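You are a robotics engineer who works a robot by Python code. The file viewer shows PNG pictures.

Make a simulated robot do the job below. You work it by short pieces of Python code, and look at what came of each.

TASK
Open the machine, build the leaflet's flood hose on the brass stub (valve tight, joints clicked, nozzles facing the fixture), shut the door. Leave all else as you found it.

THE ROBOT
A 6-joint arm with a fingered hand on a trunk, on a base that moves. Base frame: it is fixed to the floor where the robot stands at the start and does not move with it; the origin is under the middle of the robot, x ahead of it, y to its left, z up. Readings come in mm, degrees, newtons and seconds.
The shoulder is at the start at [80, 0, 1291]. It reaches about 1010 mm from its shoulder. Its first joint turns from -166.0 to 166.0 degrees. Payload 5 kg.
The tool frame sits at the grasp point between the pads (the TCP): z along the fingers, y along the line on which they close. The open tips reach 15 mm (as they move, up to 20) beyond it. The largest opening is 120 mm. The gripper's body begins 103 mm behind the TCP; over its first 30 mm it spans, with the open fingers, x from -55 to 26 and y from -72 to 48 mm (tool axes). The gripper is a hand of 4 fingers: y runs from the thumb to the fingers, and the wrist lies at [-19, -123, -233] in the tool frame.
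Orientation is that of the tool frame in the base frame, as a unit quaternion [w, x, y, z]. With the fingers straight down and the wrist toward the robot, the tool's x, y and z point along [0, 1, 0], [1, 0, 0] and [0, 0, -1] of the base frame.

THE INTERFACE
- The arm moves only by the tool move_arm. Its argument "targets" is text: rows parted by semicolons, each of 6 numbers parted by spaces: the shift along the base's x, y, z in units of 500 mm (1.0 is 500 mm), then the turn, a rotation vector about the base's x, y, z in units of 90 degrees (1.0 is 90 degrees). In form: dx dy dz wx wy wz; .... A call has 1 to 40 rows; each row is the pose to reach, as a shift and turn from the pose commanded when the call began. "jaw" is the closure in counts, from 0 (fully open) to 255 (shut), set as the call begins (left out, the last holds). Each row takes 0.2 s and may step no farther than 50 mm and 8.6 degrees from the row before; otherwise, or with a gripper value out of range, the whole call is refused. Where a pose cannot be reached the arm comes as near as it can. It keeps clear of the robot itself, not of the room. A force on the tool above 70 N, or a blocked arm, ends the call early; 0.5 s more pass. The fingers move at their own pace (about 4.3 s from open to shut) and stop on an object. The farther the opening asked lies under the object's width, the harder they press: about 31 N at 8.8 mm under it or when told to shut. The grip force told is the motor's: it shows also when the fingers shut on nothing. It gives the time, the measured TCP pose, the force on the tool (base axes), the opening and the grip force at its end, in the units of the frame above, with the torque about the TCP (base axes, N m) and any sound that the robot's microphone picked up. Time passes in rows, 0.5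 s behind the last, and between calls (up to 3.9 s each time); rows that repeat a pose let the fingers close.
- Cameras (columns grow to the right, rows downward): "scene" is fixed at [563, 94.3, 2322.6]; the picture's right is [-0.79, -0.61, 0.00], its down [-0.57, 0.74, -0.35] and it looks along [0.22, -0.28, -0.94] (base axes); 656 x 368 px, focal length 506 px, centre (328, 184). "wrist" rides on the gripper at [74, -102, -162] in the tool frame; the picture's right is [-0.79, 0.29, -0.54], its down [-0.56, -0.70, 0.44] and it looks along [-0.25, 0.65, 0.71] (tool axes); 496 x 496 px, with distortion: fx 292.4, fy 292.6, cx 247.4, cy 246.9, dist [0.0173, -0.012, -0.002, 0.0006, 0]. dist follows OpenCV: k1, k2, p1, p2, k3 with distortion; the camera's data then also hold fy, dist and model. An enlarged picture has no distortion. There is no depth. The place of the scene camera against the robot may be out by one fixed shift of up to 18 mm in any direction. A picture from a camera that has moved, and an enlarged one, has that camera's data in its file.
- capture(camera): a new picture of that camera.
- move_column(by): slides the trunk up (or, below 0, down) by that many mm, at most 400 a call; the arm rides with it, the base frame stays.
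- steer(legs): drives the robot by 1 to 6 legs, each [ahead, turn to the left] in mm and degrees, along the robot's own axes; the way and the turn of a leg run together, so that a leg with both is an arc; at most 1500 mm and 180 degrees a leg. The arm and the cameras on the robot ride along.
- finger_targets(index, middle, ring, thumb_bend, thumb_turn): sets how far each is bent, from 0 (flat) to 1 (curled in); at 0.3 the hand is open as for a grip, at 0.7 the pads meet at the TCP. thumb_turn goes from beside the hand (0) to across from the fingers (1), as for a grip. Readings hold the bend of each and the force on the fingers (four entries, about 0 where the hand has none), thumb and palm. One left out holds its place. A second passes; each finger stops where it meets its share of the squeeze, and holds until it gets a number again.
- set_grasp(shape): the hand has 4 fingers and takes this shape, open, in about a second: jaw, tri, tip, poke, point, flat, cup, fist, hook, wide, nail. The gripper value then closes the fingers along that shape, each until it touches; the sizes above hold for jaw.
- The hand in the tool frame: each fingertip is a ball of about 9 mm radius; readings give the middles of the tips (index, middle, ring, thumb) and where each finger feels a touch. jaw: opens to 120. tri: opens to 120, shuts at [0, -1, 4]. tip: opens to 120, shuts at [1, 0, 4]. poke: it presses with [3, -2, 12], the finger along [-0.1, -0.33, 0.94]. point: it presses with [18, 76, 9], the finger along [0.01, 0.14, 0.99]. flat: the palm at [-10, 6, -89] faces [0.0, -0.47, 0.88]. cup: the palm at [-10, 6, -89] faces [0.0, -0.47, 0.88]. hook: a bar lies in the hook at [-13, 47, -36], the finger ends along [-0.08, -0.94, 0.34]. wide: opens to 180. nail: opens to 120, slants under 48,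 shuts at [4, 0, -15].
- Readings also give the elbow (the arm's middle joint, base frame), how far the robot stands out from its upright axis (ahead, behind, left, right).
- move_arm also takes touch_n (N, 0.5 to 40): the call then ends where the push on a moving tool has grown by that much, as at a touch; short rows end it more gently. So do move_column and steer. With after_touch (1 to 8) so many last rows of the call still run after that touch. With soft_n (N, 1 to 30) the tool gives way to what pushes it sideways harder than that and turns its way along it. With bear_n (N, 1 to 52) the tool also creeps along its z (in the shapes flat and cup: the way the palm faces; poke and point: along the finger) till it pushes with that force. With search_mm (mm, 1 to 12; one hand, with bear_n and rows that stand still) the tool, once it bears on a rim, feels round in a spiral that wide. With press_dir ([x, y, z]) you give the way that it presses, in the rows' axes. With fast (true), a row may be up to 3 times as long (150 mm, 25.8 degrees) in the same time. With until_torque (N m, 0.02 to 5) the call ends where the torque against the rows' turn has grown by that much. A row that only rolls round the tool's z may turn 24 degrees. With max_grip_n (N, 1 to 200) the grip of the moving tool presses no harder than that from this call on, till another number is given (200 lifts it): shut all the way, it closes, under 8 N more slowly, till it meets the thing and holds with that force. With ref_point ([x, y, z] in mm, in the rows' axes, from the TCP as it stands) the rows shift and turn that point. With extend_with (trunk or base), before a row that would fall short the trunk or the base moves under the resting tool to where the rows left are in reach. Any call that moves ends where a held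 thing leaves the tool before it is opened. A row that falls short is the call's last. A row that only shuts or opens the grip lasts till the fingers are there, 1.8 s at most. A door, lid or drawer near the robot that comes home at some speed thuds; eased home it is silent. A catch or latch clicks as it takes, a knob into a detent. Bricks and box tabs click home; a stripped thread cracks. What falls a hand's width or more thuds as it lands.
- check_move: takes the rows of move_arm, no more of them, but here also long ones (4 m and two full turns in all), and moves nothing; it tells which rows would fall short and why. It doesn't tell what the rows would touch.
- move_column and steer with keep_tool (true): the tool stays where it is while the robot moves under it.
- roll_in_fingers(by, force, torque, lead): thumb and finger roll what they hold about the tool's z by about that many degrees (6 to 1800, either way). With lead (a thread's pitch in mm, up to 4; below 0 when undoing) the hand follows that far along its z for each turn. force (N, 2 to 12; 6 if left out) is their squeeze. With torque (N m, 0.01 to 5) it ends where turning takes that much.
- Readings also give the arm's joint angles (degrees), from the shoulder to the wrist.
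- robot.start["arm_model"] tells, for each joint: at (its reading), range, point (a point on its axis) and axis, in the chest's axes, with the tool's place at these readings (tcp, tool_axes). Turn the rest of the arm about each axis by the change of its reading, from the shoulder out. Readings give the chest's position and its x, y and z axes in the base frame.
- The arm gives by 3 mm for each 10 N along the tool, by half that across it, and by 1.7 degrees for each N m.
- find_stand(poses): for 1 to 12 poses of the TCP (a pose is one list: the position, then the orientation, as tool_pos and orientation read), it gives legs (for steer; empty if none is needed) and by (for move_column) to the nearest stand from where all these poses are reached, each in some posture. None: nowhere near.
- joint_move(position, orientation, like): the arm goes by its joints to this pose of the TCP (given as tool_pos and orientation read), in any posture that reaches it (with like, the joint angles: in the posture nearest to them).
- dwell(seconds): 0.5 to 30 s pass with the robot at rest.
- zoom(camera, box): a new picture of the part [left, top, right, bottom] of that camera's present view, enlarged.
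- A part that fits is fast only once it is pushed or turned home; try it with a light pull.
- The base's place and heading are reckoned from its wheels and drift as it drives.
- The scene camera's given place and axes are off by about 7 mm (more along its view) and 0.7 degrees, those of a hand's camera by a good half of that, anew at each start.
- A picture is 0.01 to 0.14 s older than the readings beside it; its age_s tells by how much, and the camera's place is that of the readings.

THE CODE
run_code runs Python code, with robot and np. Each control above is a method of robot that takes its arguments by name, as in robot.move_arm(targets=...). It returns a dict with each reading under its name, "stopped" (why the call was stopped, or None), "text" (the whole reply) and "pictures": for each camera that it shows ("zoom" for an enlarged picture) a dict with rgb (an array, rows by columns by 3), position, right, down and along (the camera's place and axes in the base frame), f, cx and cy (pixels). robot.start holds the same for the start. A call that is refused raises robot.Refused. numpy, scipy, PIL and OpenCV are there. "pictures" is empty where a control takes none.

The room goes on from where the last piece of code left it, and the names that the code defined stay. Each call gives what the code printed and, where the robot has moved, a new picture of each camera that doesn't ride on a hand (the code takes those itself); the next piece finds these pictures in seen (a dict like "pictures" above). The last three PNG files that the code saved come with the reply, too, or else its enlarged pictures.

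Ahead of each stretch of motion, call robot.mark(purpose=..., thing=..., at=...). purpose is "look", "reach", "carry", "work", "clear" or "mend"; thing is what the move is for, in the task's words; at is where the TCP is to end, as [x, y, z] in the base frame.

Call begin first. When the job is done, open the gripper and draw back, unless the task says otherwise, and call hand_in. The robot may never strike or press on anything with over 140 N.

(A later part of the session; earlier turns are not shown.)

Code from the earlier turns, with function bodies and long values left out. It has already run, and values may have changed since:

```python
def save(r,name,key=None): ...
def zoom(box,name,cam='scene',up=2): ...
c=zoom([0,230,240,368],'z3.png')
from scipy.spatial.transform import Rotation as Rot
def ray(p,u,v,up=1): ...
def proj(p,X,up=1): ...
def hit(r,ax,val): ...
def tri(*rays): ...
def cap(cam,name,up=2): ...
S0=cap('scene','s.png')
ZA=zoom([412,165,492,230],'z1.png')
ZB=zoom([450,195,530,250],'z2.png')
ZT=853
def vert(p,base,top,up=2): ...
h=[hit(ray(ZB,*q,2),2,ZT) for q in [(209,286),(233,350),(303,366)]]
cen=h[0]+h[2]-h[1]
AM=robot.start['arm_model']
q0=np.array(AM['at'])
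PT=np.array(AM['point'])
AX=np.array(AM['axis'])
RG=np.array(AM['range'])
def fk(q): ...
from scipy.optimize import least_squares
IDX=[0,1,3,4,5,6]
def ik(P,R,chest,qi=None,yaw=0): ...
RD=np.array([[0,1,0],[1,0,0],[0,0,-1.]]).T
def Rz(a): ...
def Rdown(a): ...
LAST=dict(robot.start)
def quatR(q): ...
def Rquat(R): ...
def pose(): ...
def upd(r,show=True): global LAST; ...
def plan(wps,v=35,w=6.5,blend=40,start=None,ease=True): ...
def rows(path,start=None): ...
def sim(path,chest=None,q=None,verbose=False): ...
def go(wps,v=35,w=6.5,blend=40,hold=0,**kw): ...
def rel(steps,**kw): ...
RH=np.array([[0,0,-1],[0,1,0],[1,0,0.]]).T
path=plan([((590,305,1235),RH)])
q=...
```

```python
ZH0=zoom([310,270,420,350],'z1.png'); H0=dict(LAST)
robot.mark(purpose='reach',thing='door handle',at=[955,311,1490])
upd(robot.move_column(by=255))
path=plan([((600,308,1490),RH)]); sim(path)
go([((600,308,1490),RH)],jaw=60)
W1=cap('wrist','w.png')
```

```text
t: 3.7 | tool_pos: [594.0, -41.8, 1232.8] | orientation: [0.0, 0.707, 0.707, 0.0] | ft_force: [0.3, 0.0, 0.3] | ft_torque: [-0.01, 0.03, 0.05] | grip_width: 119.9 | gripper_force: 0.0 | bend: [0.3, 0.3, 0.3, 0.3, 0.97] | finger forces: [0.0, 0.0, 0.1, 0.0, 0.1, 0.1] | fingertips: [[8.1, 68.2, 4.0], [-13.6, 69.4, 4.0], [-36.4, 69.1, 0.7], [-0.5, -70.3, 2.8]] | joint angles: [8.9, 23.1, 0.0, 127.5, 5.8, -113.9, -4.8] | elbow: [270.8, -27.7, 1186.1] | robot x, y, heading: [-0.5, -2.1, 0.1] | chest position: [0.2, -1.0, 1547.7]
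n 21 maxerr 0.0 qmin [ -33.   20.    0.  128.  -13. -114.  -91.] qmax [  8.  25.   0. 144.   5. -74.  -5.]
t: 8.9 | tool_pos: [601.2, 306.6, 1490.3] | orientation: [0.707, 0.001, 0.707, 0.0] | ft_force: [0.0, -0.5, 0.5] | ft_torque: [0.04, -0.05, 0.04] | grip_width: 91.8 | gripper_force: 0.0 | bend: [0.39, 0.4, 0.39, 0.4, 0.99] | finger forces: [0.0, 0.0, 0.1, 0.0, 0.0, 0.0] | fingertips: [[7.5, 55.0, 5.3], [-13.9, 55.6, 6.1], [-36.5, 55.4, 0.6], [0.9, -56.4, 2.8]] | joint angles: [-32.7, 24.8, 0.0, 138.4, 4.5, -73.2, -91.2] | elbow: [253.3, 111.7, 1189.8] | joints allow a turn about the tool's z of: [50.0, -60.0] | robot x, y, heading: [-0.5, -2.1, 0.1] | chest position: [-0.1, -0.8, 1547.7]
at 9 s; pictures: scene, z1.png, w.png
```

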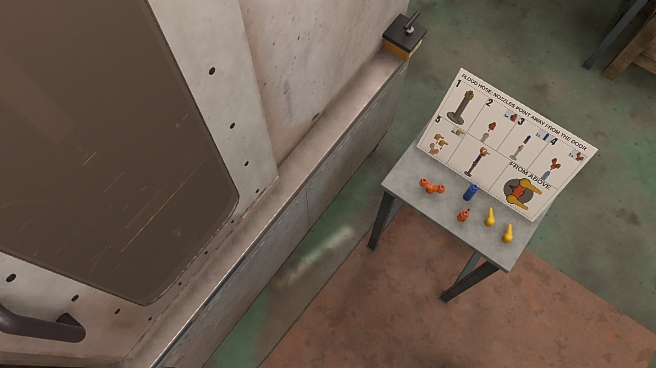

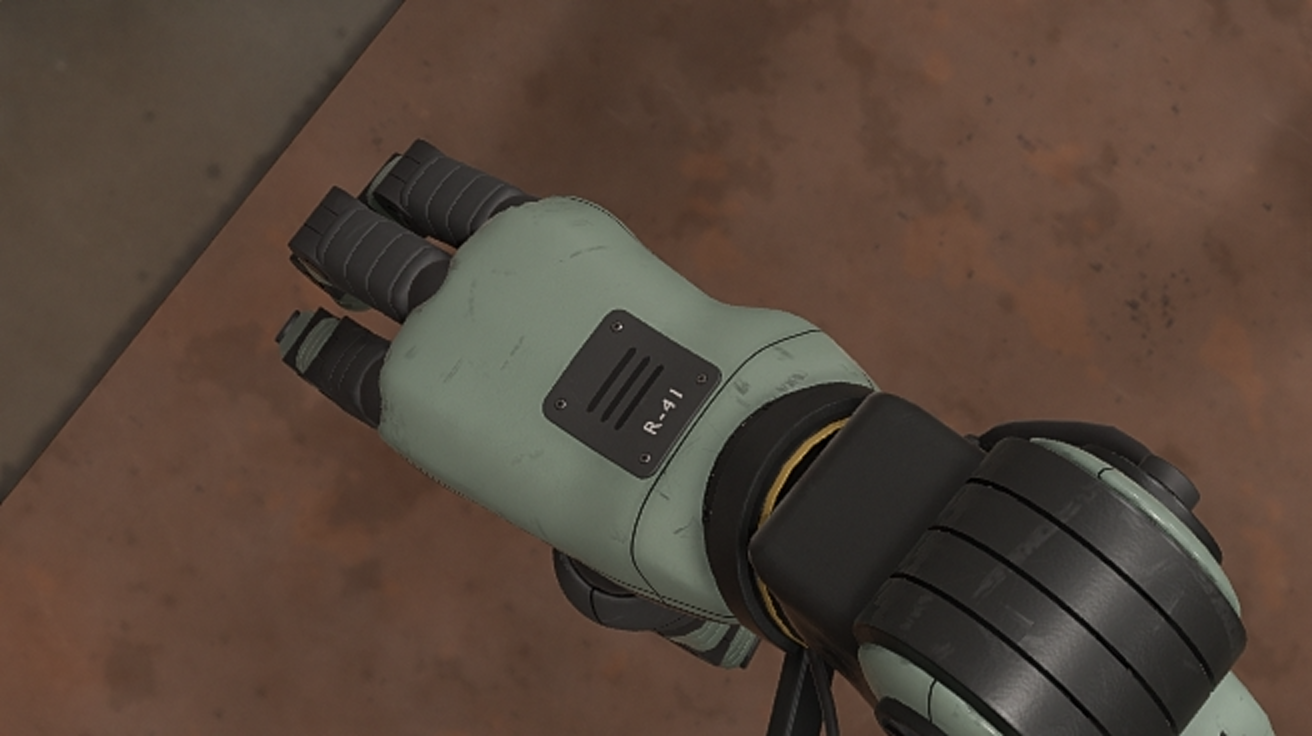

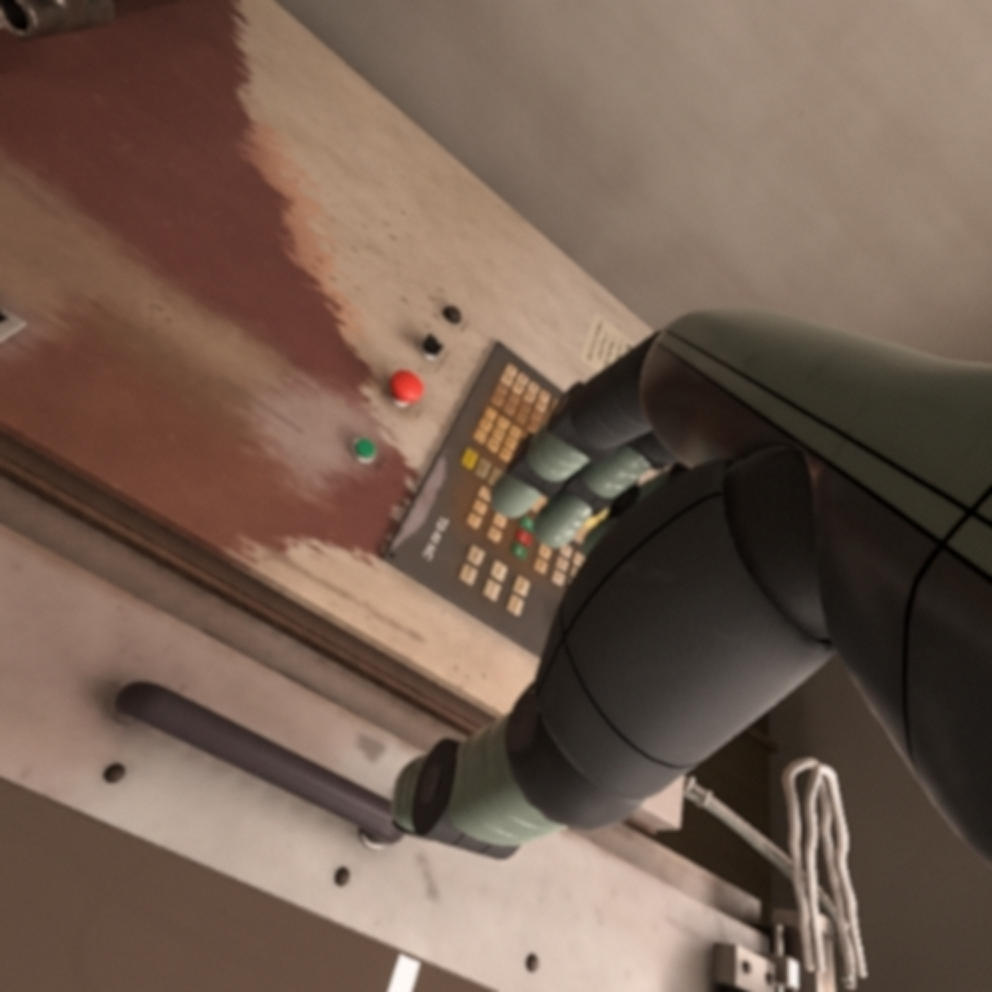

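```python
a=zoom([160,135,330,265],'z1.png','wrist'); b=zoom([320,360,460,496],'z2.png','wrist'); d=zoom([40,310,220,470],'z3.png','wrist')
for nm,s,w_ in [('bolt',(150,596),(114,773)),('bolt',(21,555),(342,876))]:
    print(nm,tri(ray(S0,*s,up=2),ray(W1,*w_,up=2)))
def vline(r1,r2):
    (o1,d1),(o2,d2)=r1,r2
    t=np.linalg.solve(np.array([d1[:2],-d2[:2]]).T,(o2-o1)[:2]); return o1+t[0]*d1,o2+t[1]*d2
print(vline(ray(c,250,534,2),ray(W1,270,761,2)))
for q in [(145,698),(400,826)]: print(hit(ray(W1,*q,2),0,950))
```

```text
bolt (array([ 994.94,  264.12, 1418.24]), [0.87, 0.87])
bolt (array([ 994.14,  263.92, 1614.2 ]), [0.18, 0.18])
(array([ 944.77,  305.8 , 1517.72]), array([ 944.77,  305.8 , 1507.21]))
[ 950.    307.29 1405.41]
[ 950.    306.74 1629.05]
at 9 s; pictures: z1.png, z2.png, z3.png
```

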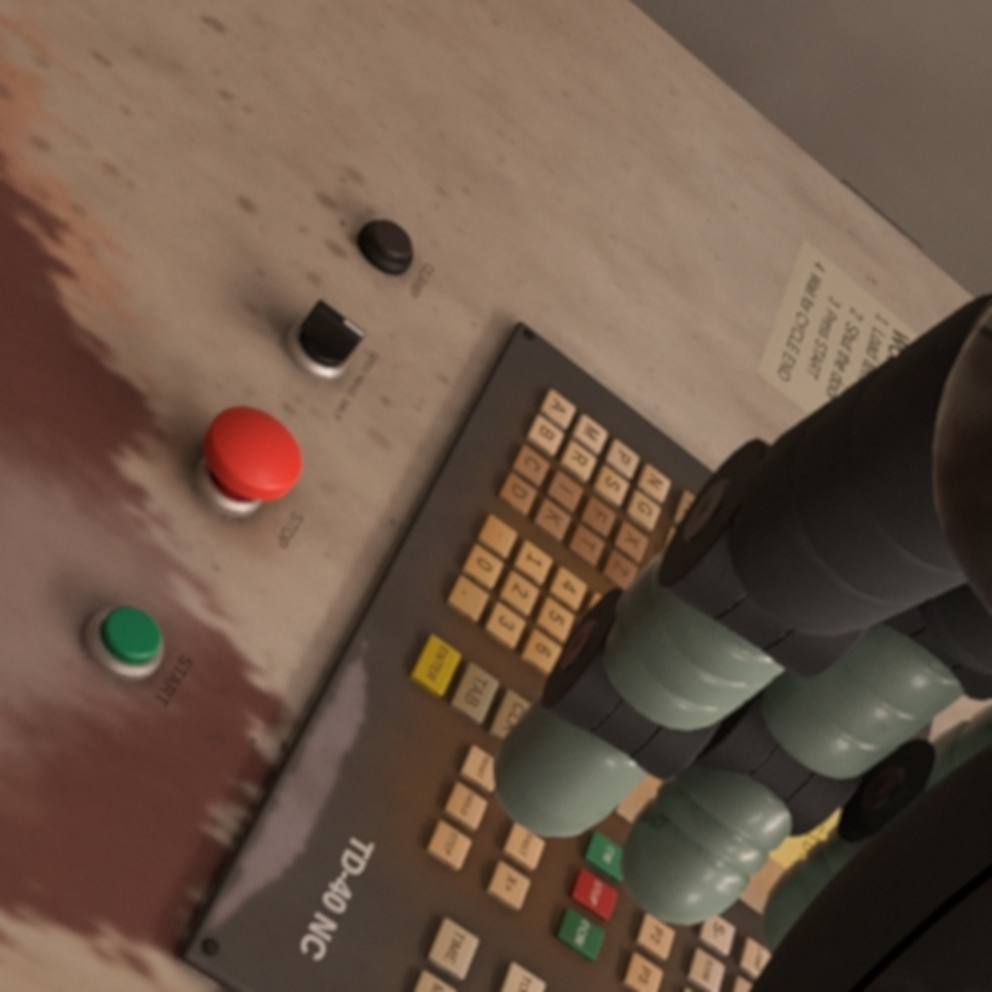

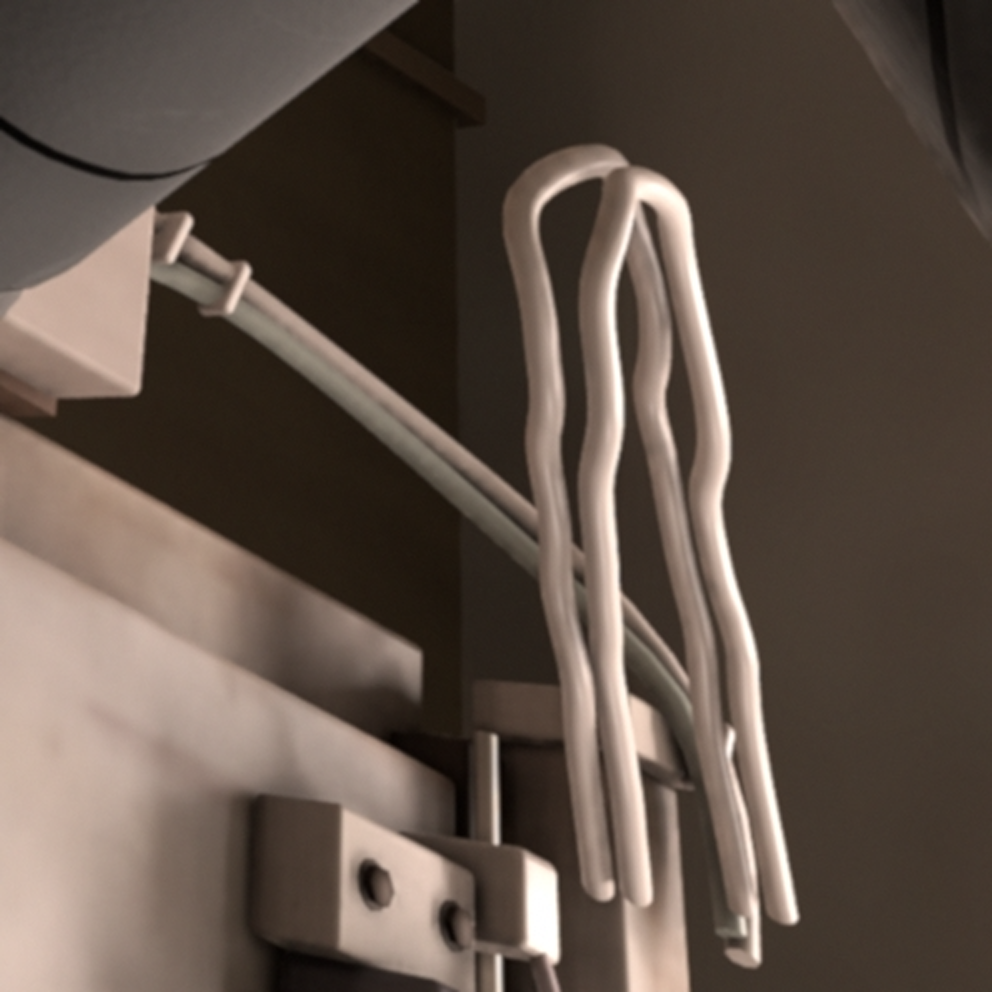

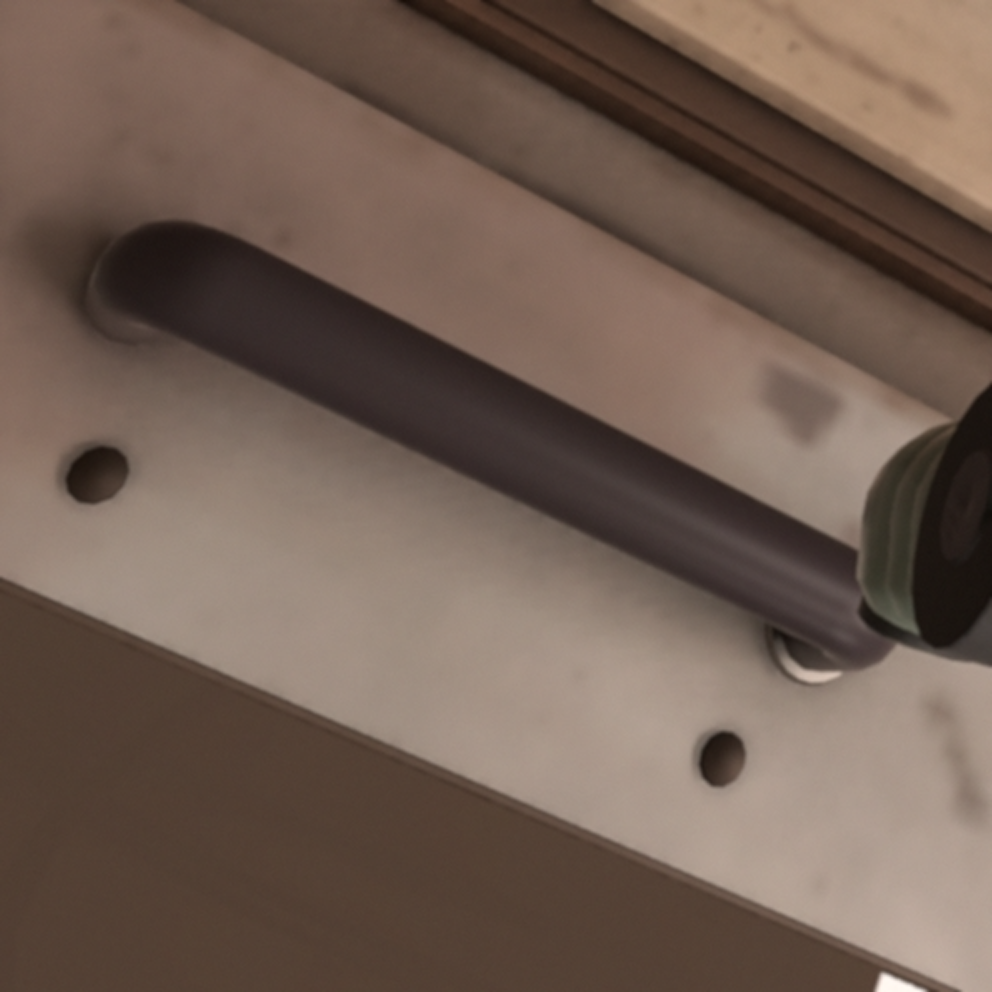

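```python
Z1h=d
robot.mark(purpose='reach',thing='door handle',at=[945,306,1490])
upd(robot.steer(legs=[[265,0]]))
W2=cap('wrist','w.png'); S2=cap('scene','s.png')
```

```text
t: 11.5 | tool_pos: [863.4, 302.0, 1489.8] | orientation: [0.707, 0.002, 0.707, -0.001] | ft_force: [-0.1, -0.2, 0.2] | ft_torque: [0.01, -0.01, 0.03] | grip_width: 91.8 | gripper_force: 0.0 | bend: [0.39, 0.4, 0.39, 0.4, 0.99] | finger forces: [0.0, 0.0, 0.0, 0.0, 0.1, 0.1] | fingertips: [[7.5, 55.0, 5.3], [-13.9, 55.6, 6.1], [-36.5, 55.4, 0.6], [0.9, -56.4, 2.8]] | joint angles: [-32.7, 24.8, 0.0, 138.4, 4.5, -73.2, -91.2] | elbow: [517.2, 105.0, 1193.2] | robot x, y, heading: [260.9, 0.6, -0.2] | chest position: [262.4, -2.2, 1548.3]
at 11 s; pictures: scene, w.png, s.png
```

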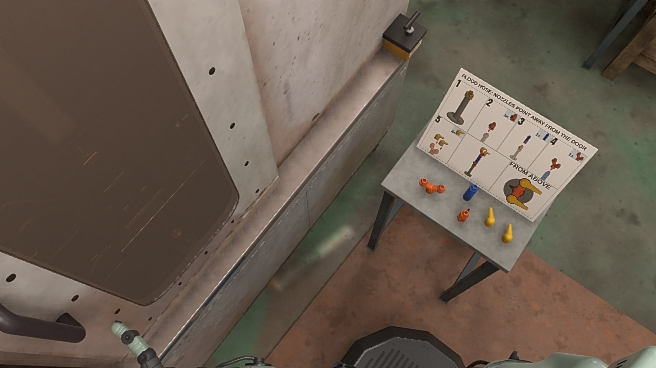

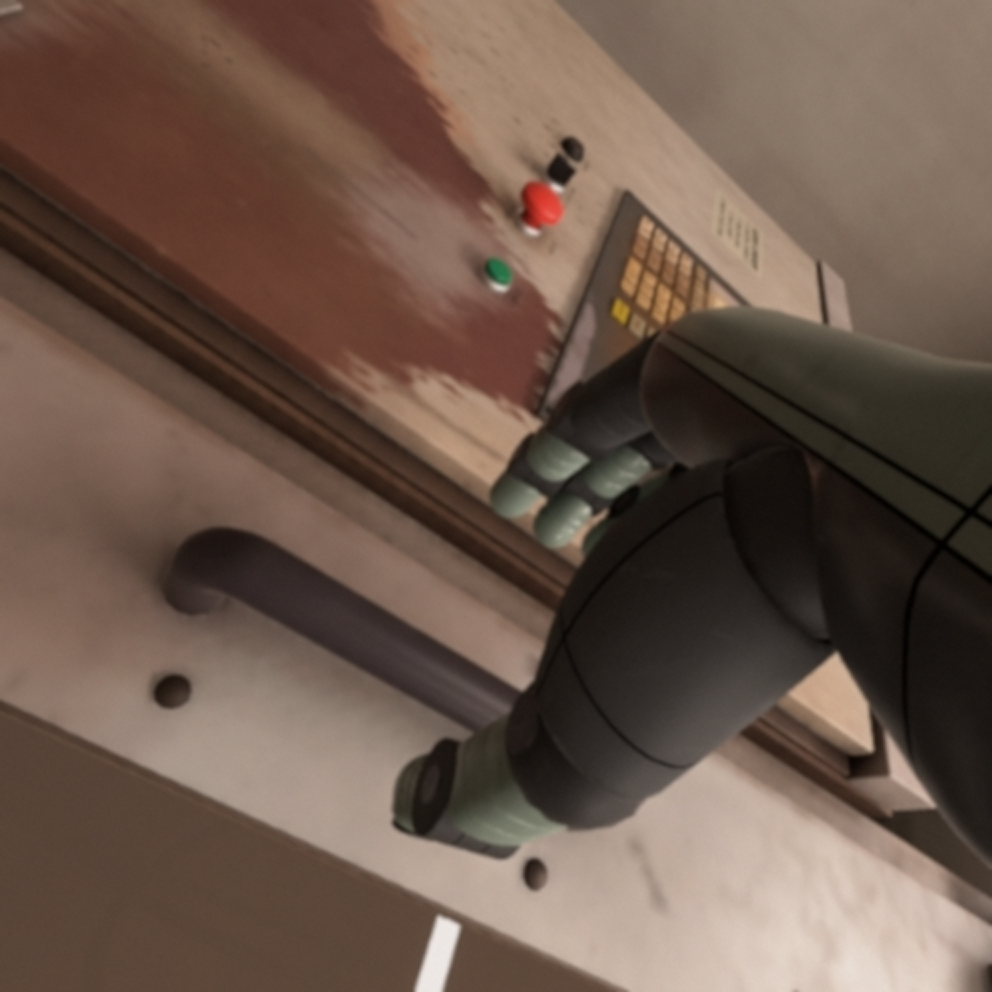

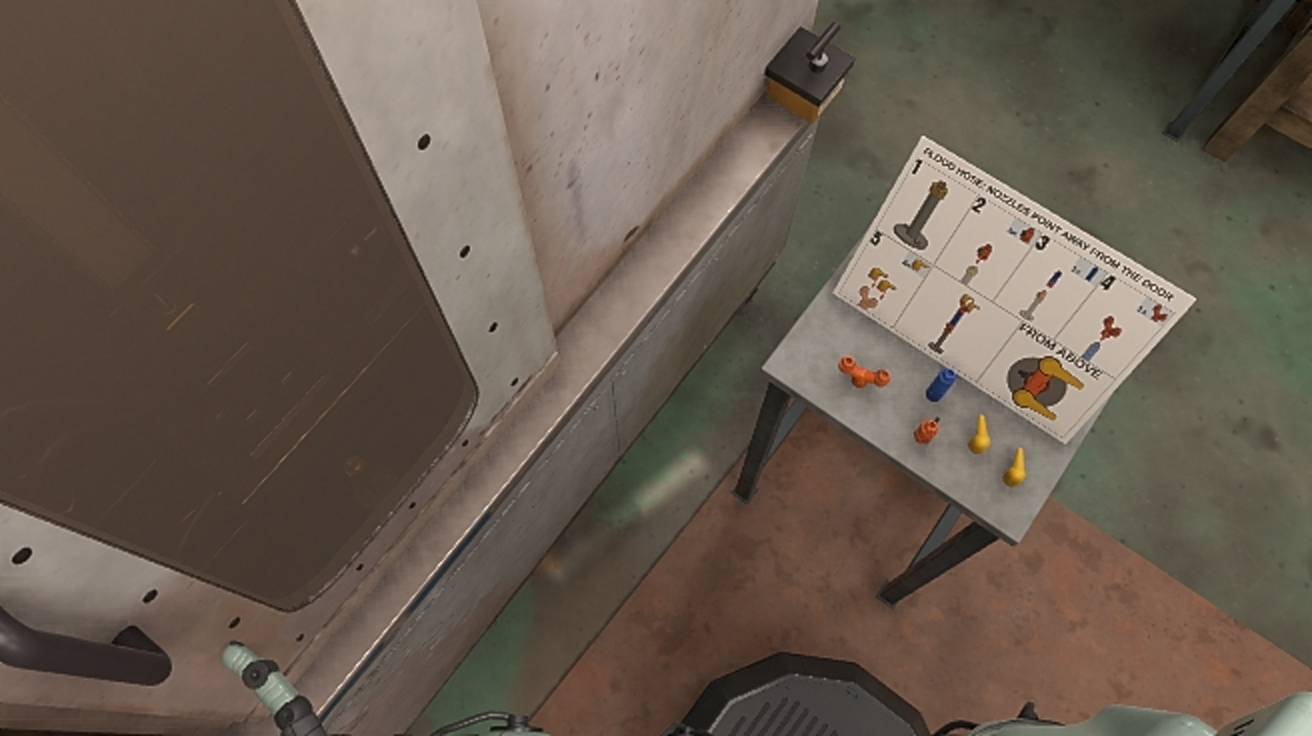

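```python
for nm,s,w_ in [('bolt',(150,596),(172,691)),('bolt',(21,555),(535,874))]:
    print(nm,tri(ray(S0,*s,up=2),ray(W2,*w_,up=2)))
print(vline(ray(c,250,534,2),ray(W2,380,641,2)))
P,R=pose(); th=P+R@np.array(LAST['fingertips'][3]); print(th,proj(S2,th,2))
ZH2=zoom([70,307,180,368],'z1.png'); H2=dict(LAST)
ZD0=zoom([225,140,335,202],'z2.png')
a=zoom([335,80,405,150],'z3.png','wrist')
```

```text
bolt (array([ 995.04,  265.46, 1417.82]), [0.39, 0.39])
bolt (array([ 992.11,  264.53, 1617.01]), [1.49, 1.49])
(array([ 983.94,  327.49, 1435.15]), array([ 983.94,  327.49, 1488.17]))
[ 865.96  245.59 1488.82] [237.91 664.05]
at 11 s; pictures: z1.png, z2.png, z3.png
```

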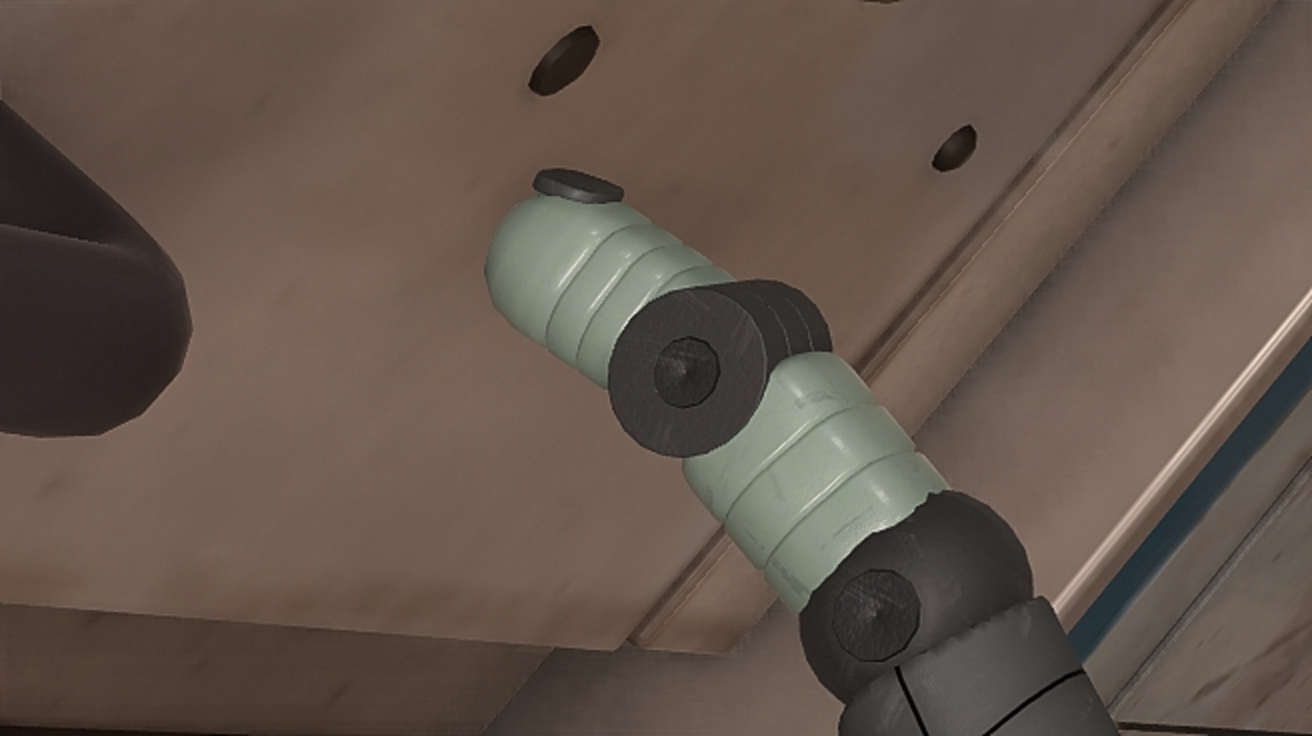

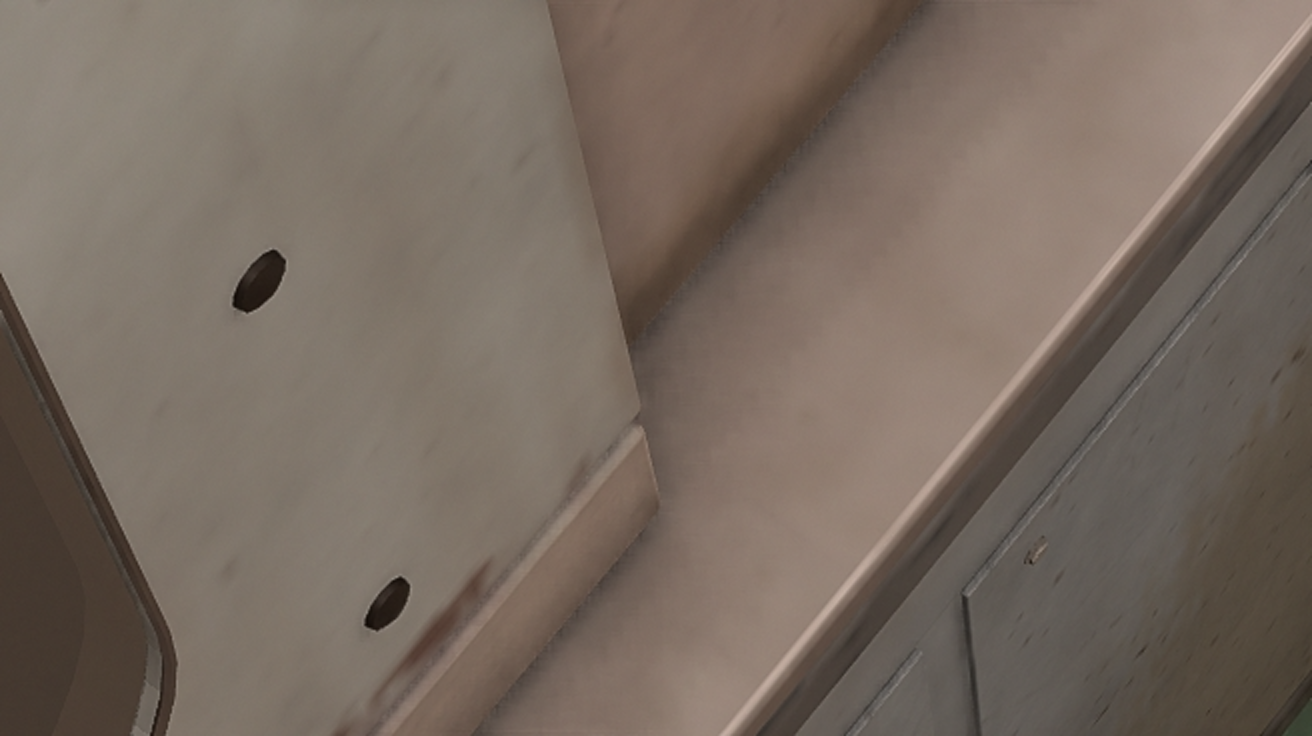

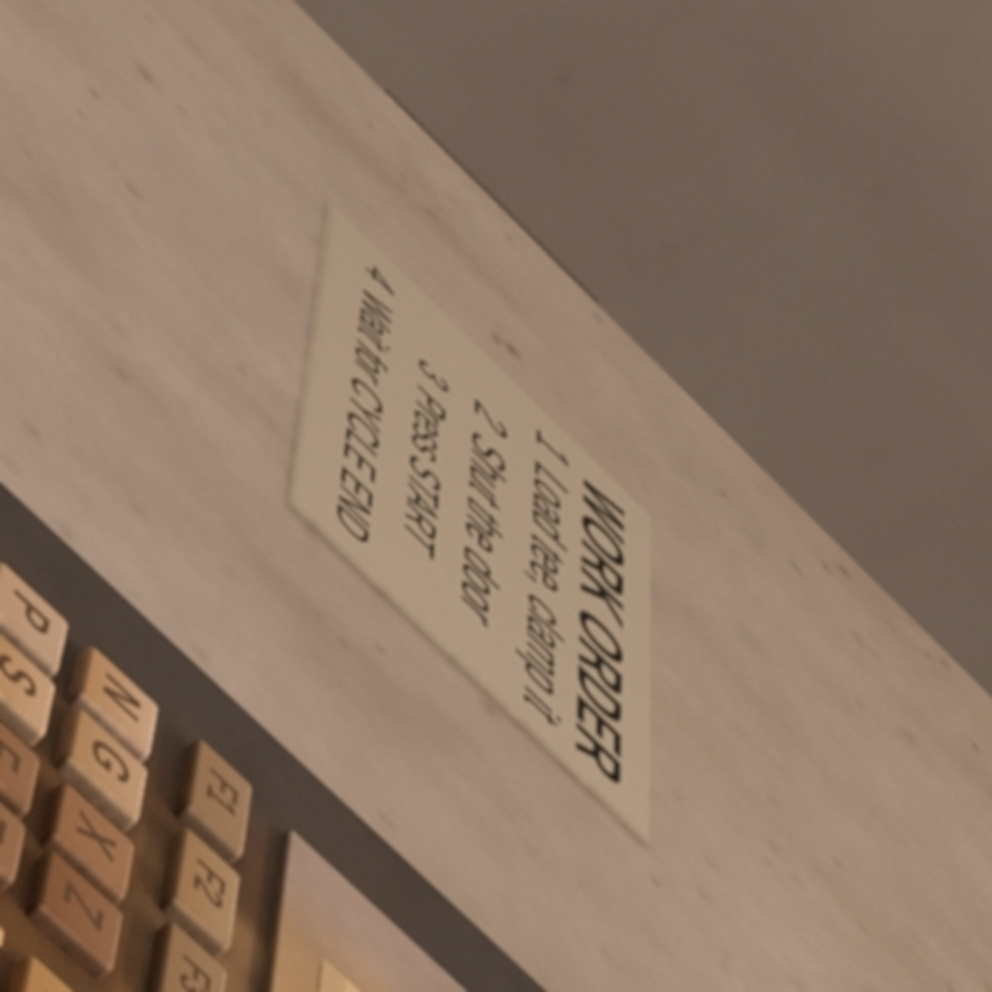

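```python
robot.mark(purpose='reach',thing='door handle',at=[945,307,1490])
go([((945,307,1490),RH)],v=20,blend=20,jaw=110)
rel([(0,0,0)],jaw=255)
W3=cap('wrist','w.png'); z=zoom([0,290,140,368],'z1.png')
```

```text
t: 13.3 | tool_pos: [944.7, 308.0, 1491.4] | orientation: [0.707, 0.002, 0.707, -0.001] | ft_force: [-0.1, 0.5, 1.2] | ft_torque: [0.0, 0.01, -0.03] | grip_width: 68.4 | gripper_force: 0.1 | bend: [0.47, 0.47, 0.47, 0.47, 1.0] | finger forces: [0.0, 0.1, 0.0, 0.0, 0.1, 0.1] | fingertips: [[7.9, 42.9, 4.7], [-14.5, 43.1, 5.4], [-34.7, 44.1, -0.4], [0.0, -44.3, 3.1]] | joint angles: [-27.3, 30.3, 0.0, 125.3, 10.6, -65.9, -94.3] | elbow: [555.4, 105.9, 1214.4] | joints allow a turn about the tool's z of: [50.0, -100.0] | robot x, y, heading: [260.8, 0.6, -0.2] | chest position: [262.9, -2.3, 1548.3]
t: 16.2 | tool_pos: [957.0, 305.0, 1488.5] | orientation: [0.705, 0.004, 0.709, -0.004] | ft_force: [17.1, -0.7, 1.9] | mean force: [2.6, 0.5, 0.58] | ft_torque: [-0.07, 0.1, -0.09] | grip_width: 15.3 | gripper_force: 30.7 | bend: [0.68, 0.69, 0.65, 0.66, 1.0] | finger forces: [15.2, 5.7, 3.9, 0.0, 21.4, 0.1] | fingertips: [[7.4, 15.2, 2.8], [-13.9, 12.2, 3.4], [-34.8, 17.9, 0.0], [-0.3, -8.3, 0.3]] | touch: [[7.2, 15.6, -8.1], [-13.7, 12.2, -5.8], [-34.9, 13.3, -6.2], [0.6, -5.6, -9.1]] | joint angles: [-26.8, 30.8, 0.0, 124.5, 10.7, -65.7, -94.5] | elbow: [560.9, 106.8, 1214.1] | joints allow a turn about the tool's z of: [50.0, -100.0] | robot x, y, heading: [261.1, 0.6, -0.3] | chest position: [267.0, -3.0, 1548.6]
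at 16 s; pictures: scene, w.png, z1.png
```

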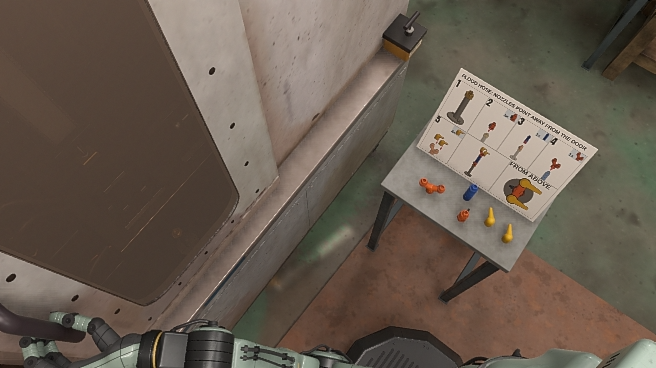

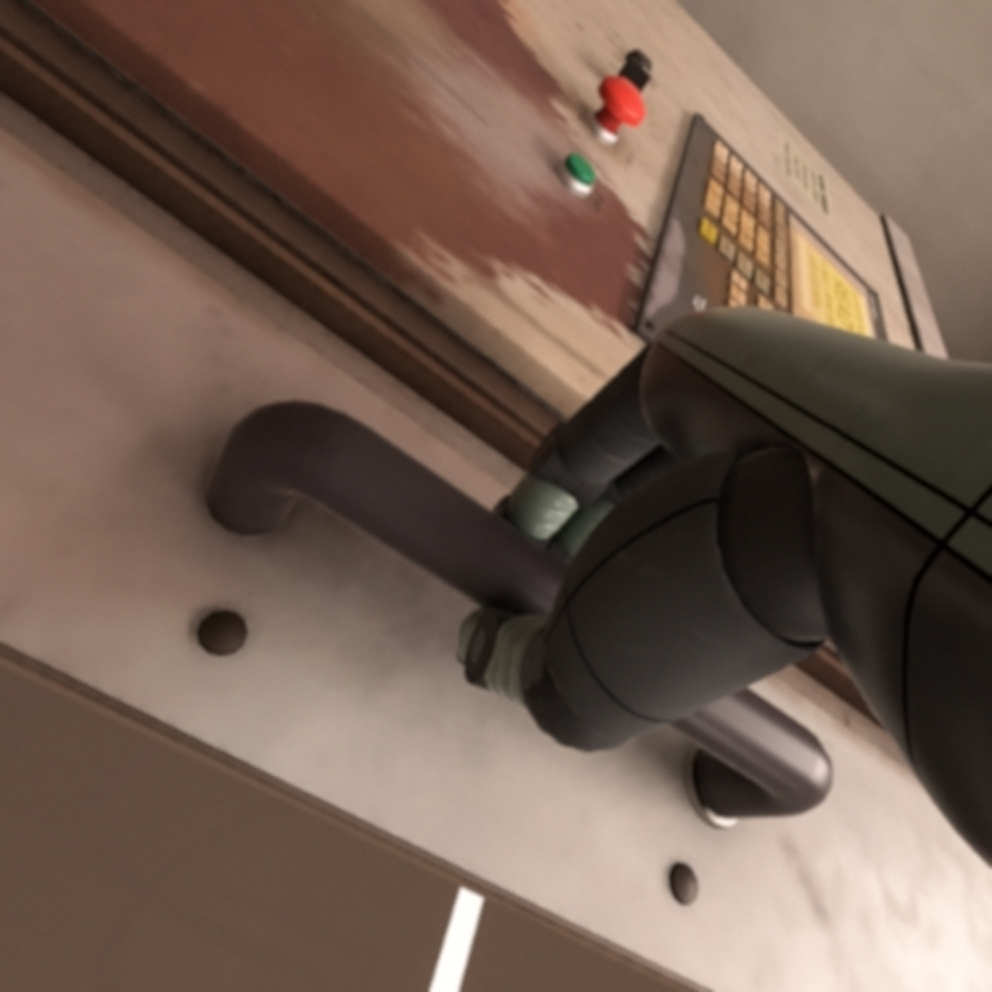

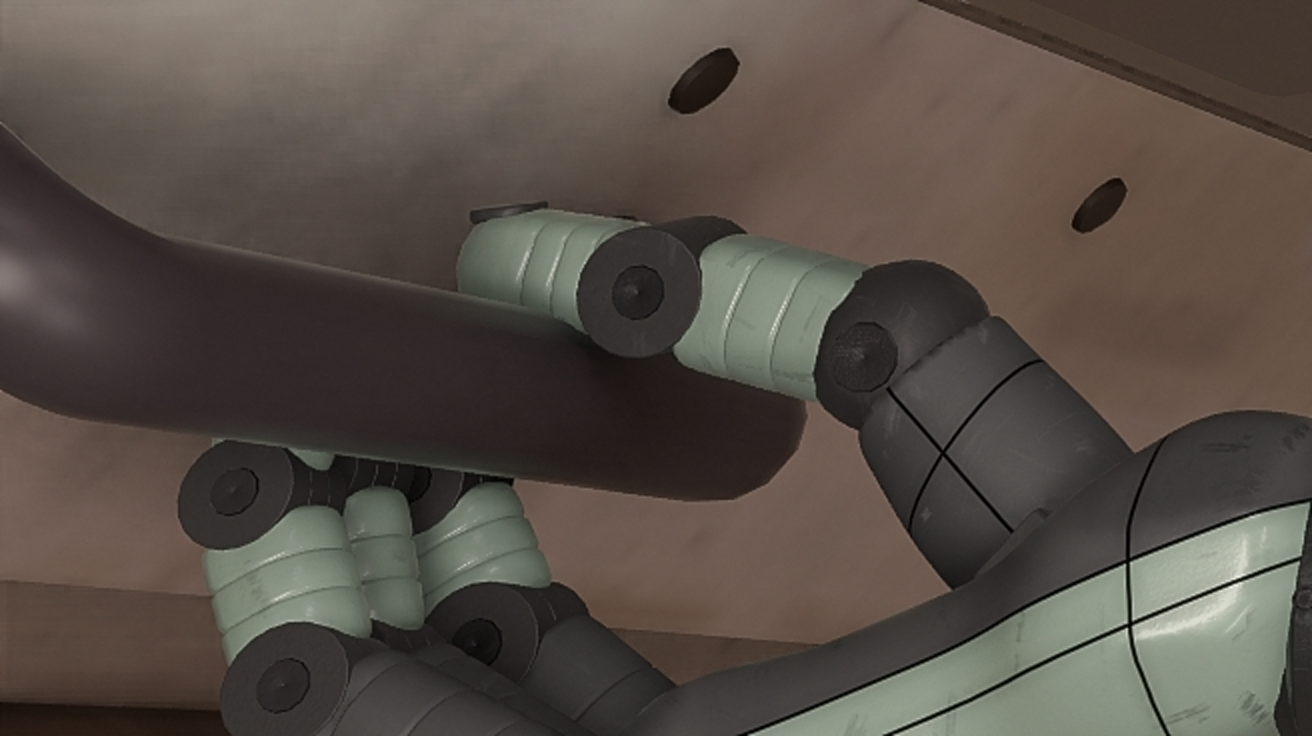

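```python
a=zoom([385,105,445,170],'z3.png','wrist')
robot.mark(purpose='work',thing='machine door',at=[955,-230,1490])
rel([(2,-5,0),(4,-10,0),(6,-15,0),(7,-20,0),(7,-25,0),(7,-30,0),(7,-35,0),(7,-40,0)],touch_n=35)
z=zoom([0,260,180,368],'z1.png')
```

```text
t: 18.3 | tool_pos: [960.7, 276.1, 1487.9] | orientation: [0.704, 0.006, 0.71, -0.004] | ft_force: [14.5, 15.7, 5.9] | ft_torque: [0.1, 0.25, -0.42] | grip_width: 13.0 | gripper_force: 31.0 | bend: [0.64, 0.69, 0.64, 0.68, 1.0] | finger forces: [24.3, 6.5, 4.8, 0.1, 18.1, 0.0] | fingertips: [[7.2, 18.9, 4.4], [-14.3, 11.6, 2.2], [-35.8, 18.4, 1.4], [0.7, -2.0, -1.9]] | touch: [[9.7, 25.1, -14.9], [-15.0, 17.3, -7.7], [-36.1, 21.5, -10.2], [0.0, 1.2, -12.4]] | joint angles: [-22.3, 30.1, 0.0, 126.1, 15.5, -67.0, -95.6] | elbow: [562.7, 85.7, 1212.9] | joints allow a turn about the tool's z of: [50.0, -90.0] | robot x, y, heading: [260.8, 0.6, -0.2] | chest position: [264.8, 3.0, 1547.6]
at 18 s; pictures: scene, z3.png, z1.png
```

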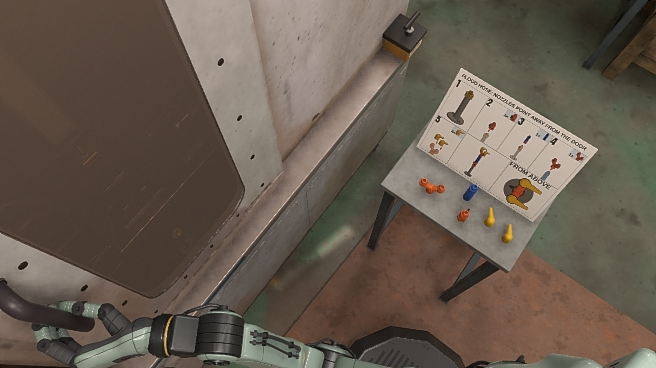

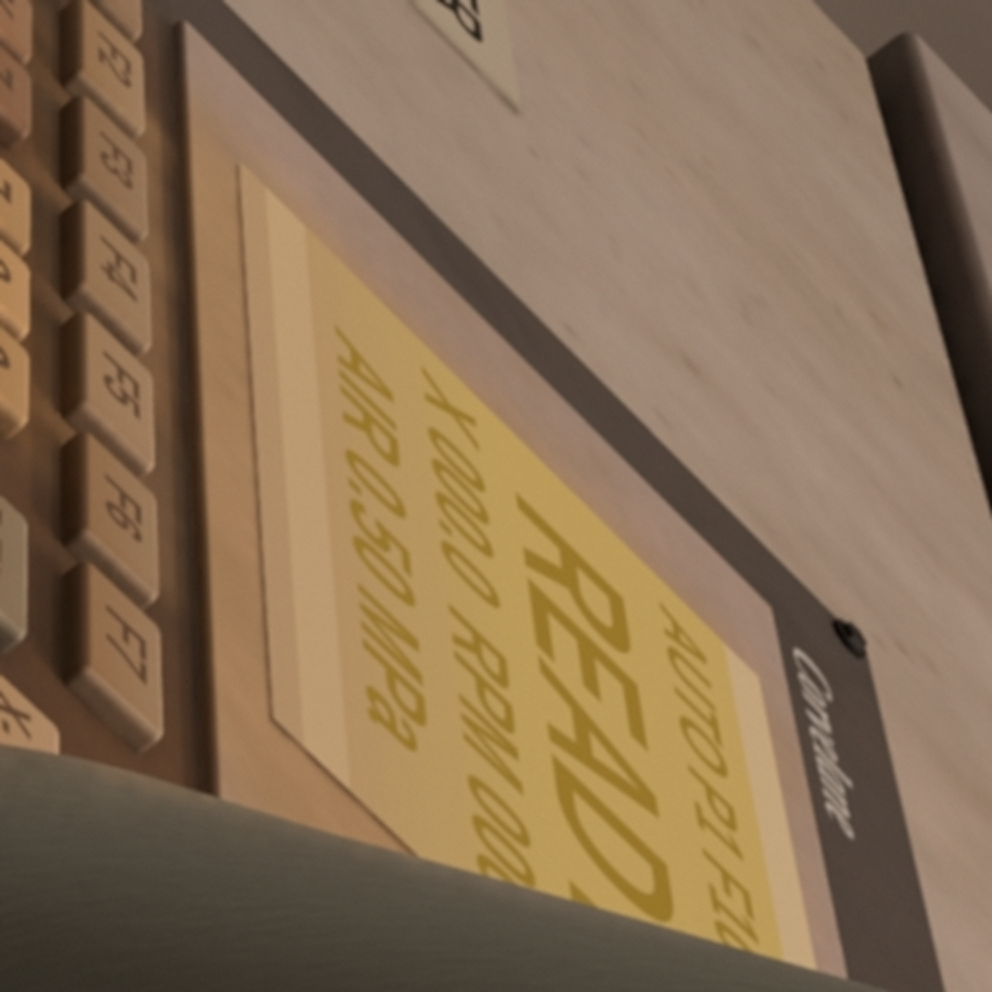

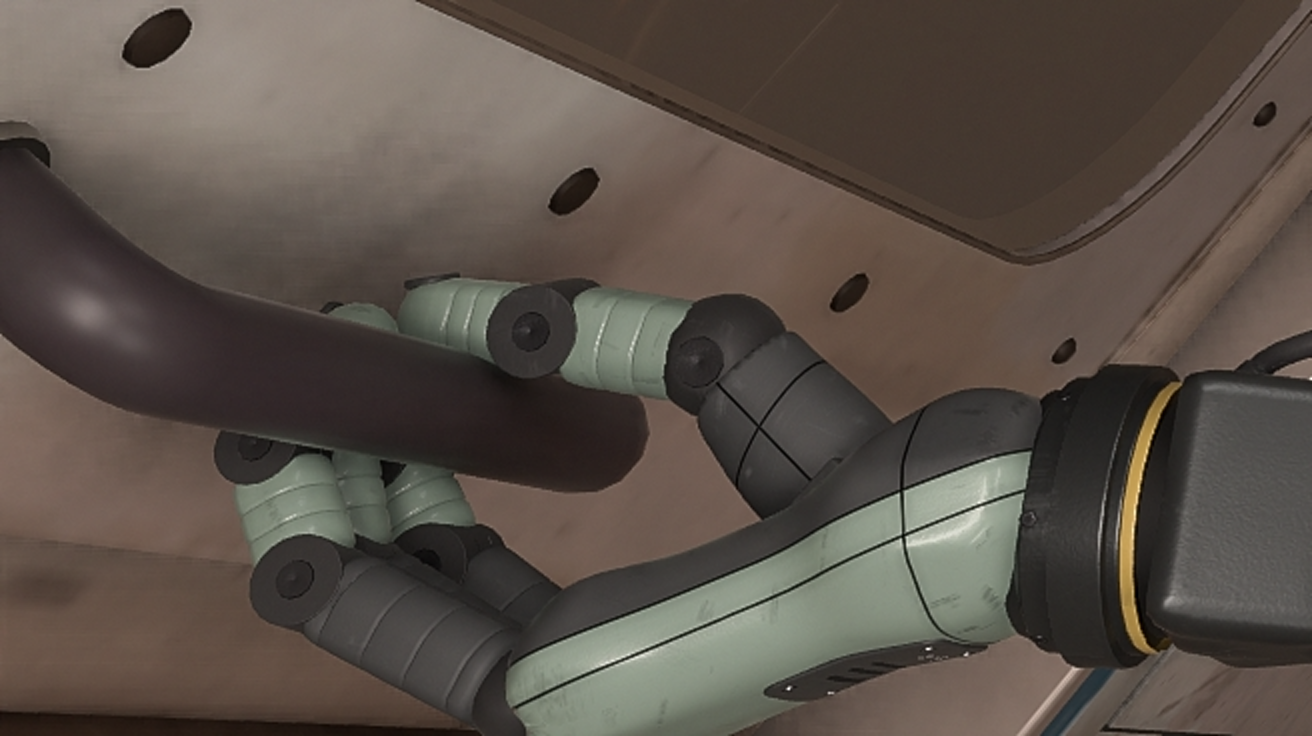

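```python
robot.mark(purpose='work',thing='machine door',at=[960,-195,1488])
st=[10,20]+[30]*10+[25,22,18,15,12,10,10,9,8,6,5]
ys=np.cumsum(st);print(ys[-1])
rel([(0,-y,0) for y in ys])
W4=cap('wrist','w.png'); S4=cap('scene','s.png')
```

```text
470
t: 23.2 | tool_pos: [968.4, -174.6, 1488.3] | orientation: [0.703, 0.0, 0.711, -0.006] | ft_force: [22.1, 39.0, 0.1] | ft_torque: [-0.11, 0.23, -0.87] | grip_width: 13.6 | gripper_force: 30.9 | bend: [0.61, 0.67, 0.62, 0.73, 1.0] | finger forces: [31.4, 10.2, 8.0, 0.1, 15.6, 0.0] | fingertips: [[9.6, 23.2, 5.2], [-13.4, 14.3, 3.9], [-35.7, 20.2, 0.5], [1.3, 2.2, -2.9]] | touch: [[9.3, 28.8, -16.0], [-14.2, 21.9, -7.8], [-36.7, 23.9, -9.9], [0.8, 3.5, -11.8]] | joint angles: [38.5, 37.0, 0.0, 110.3, 77.2, -82.2, -121.5] | elbow: [556.8, -176.8, 1244.5] | joints allow a turn about the tool's z of: [100.0, -70.0] | robot x, y, heading: [260.8, 0.6, -0.1] | chest position: [269.8, 12.4, 1548.2]
at 23 s; pictures: scene, w.png, s.png
```

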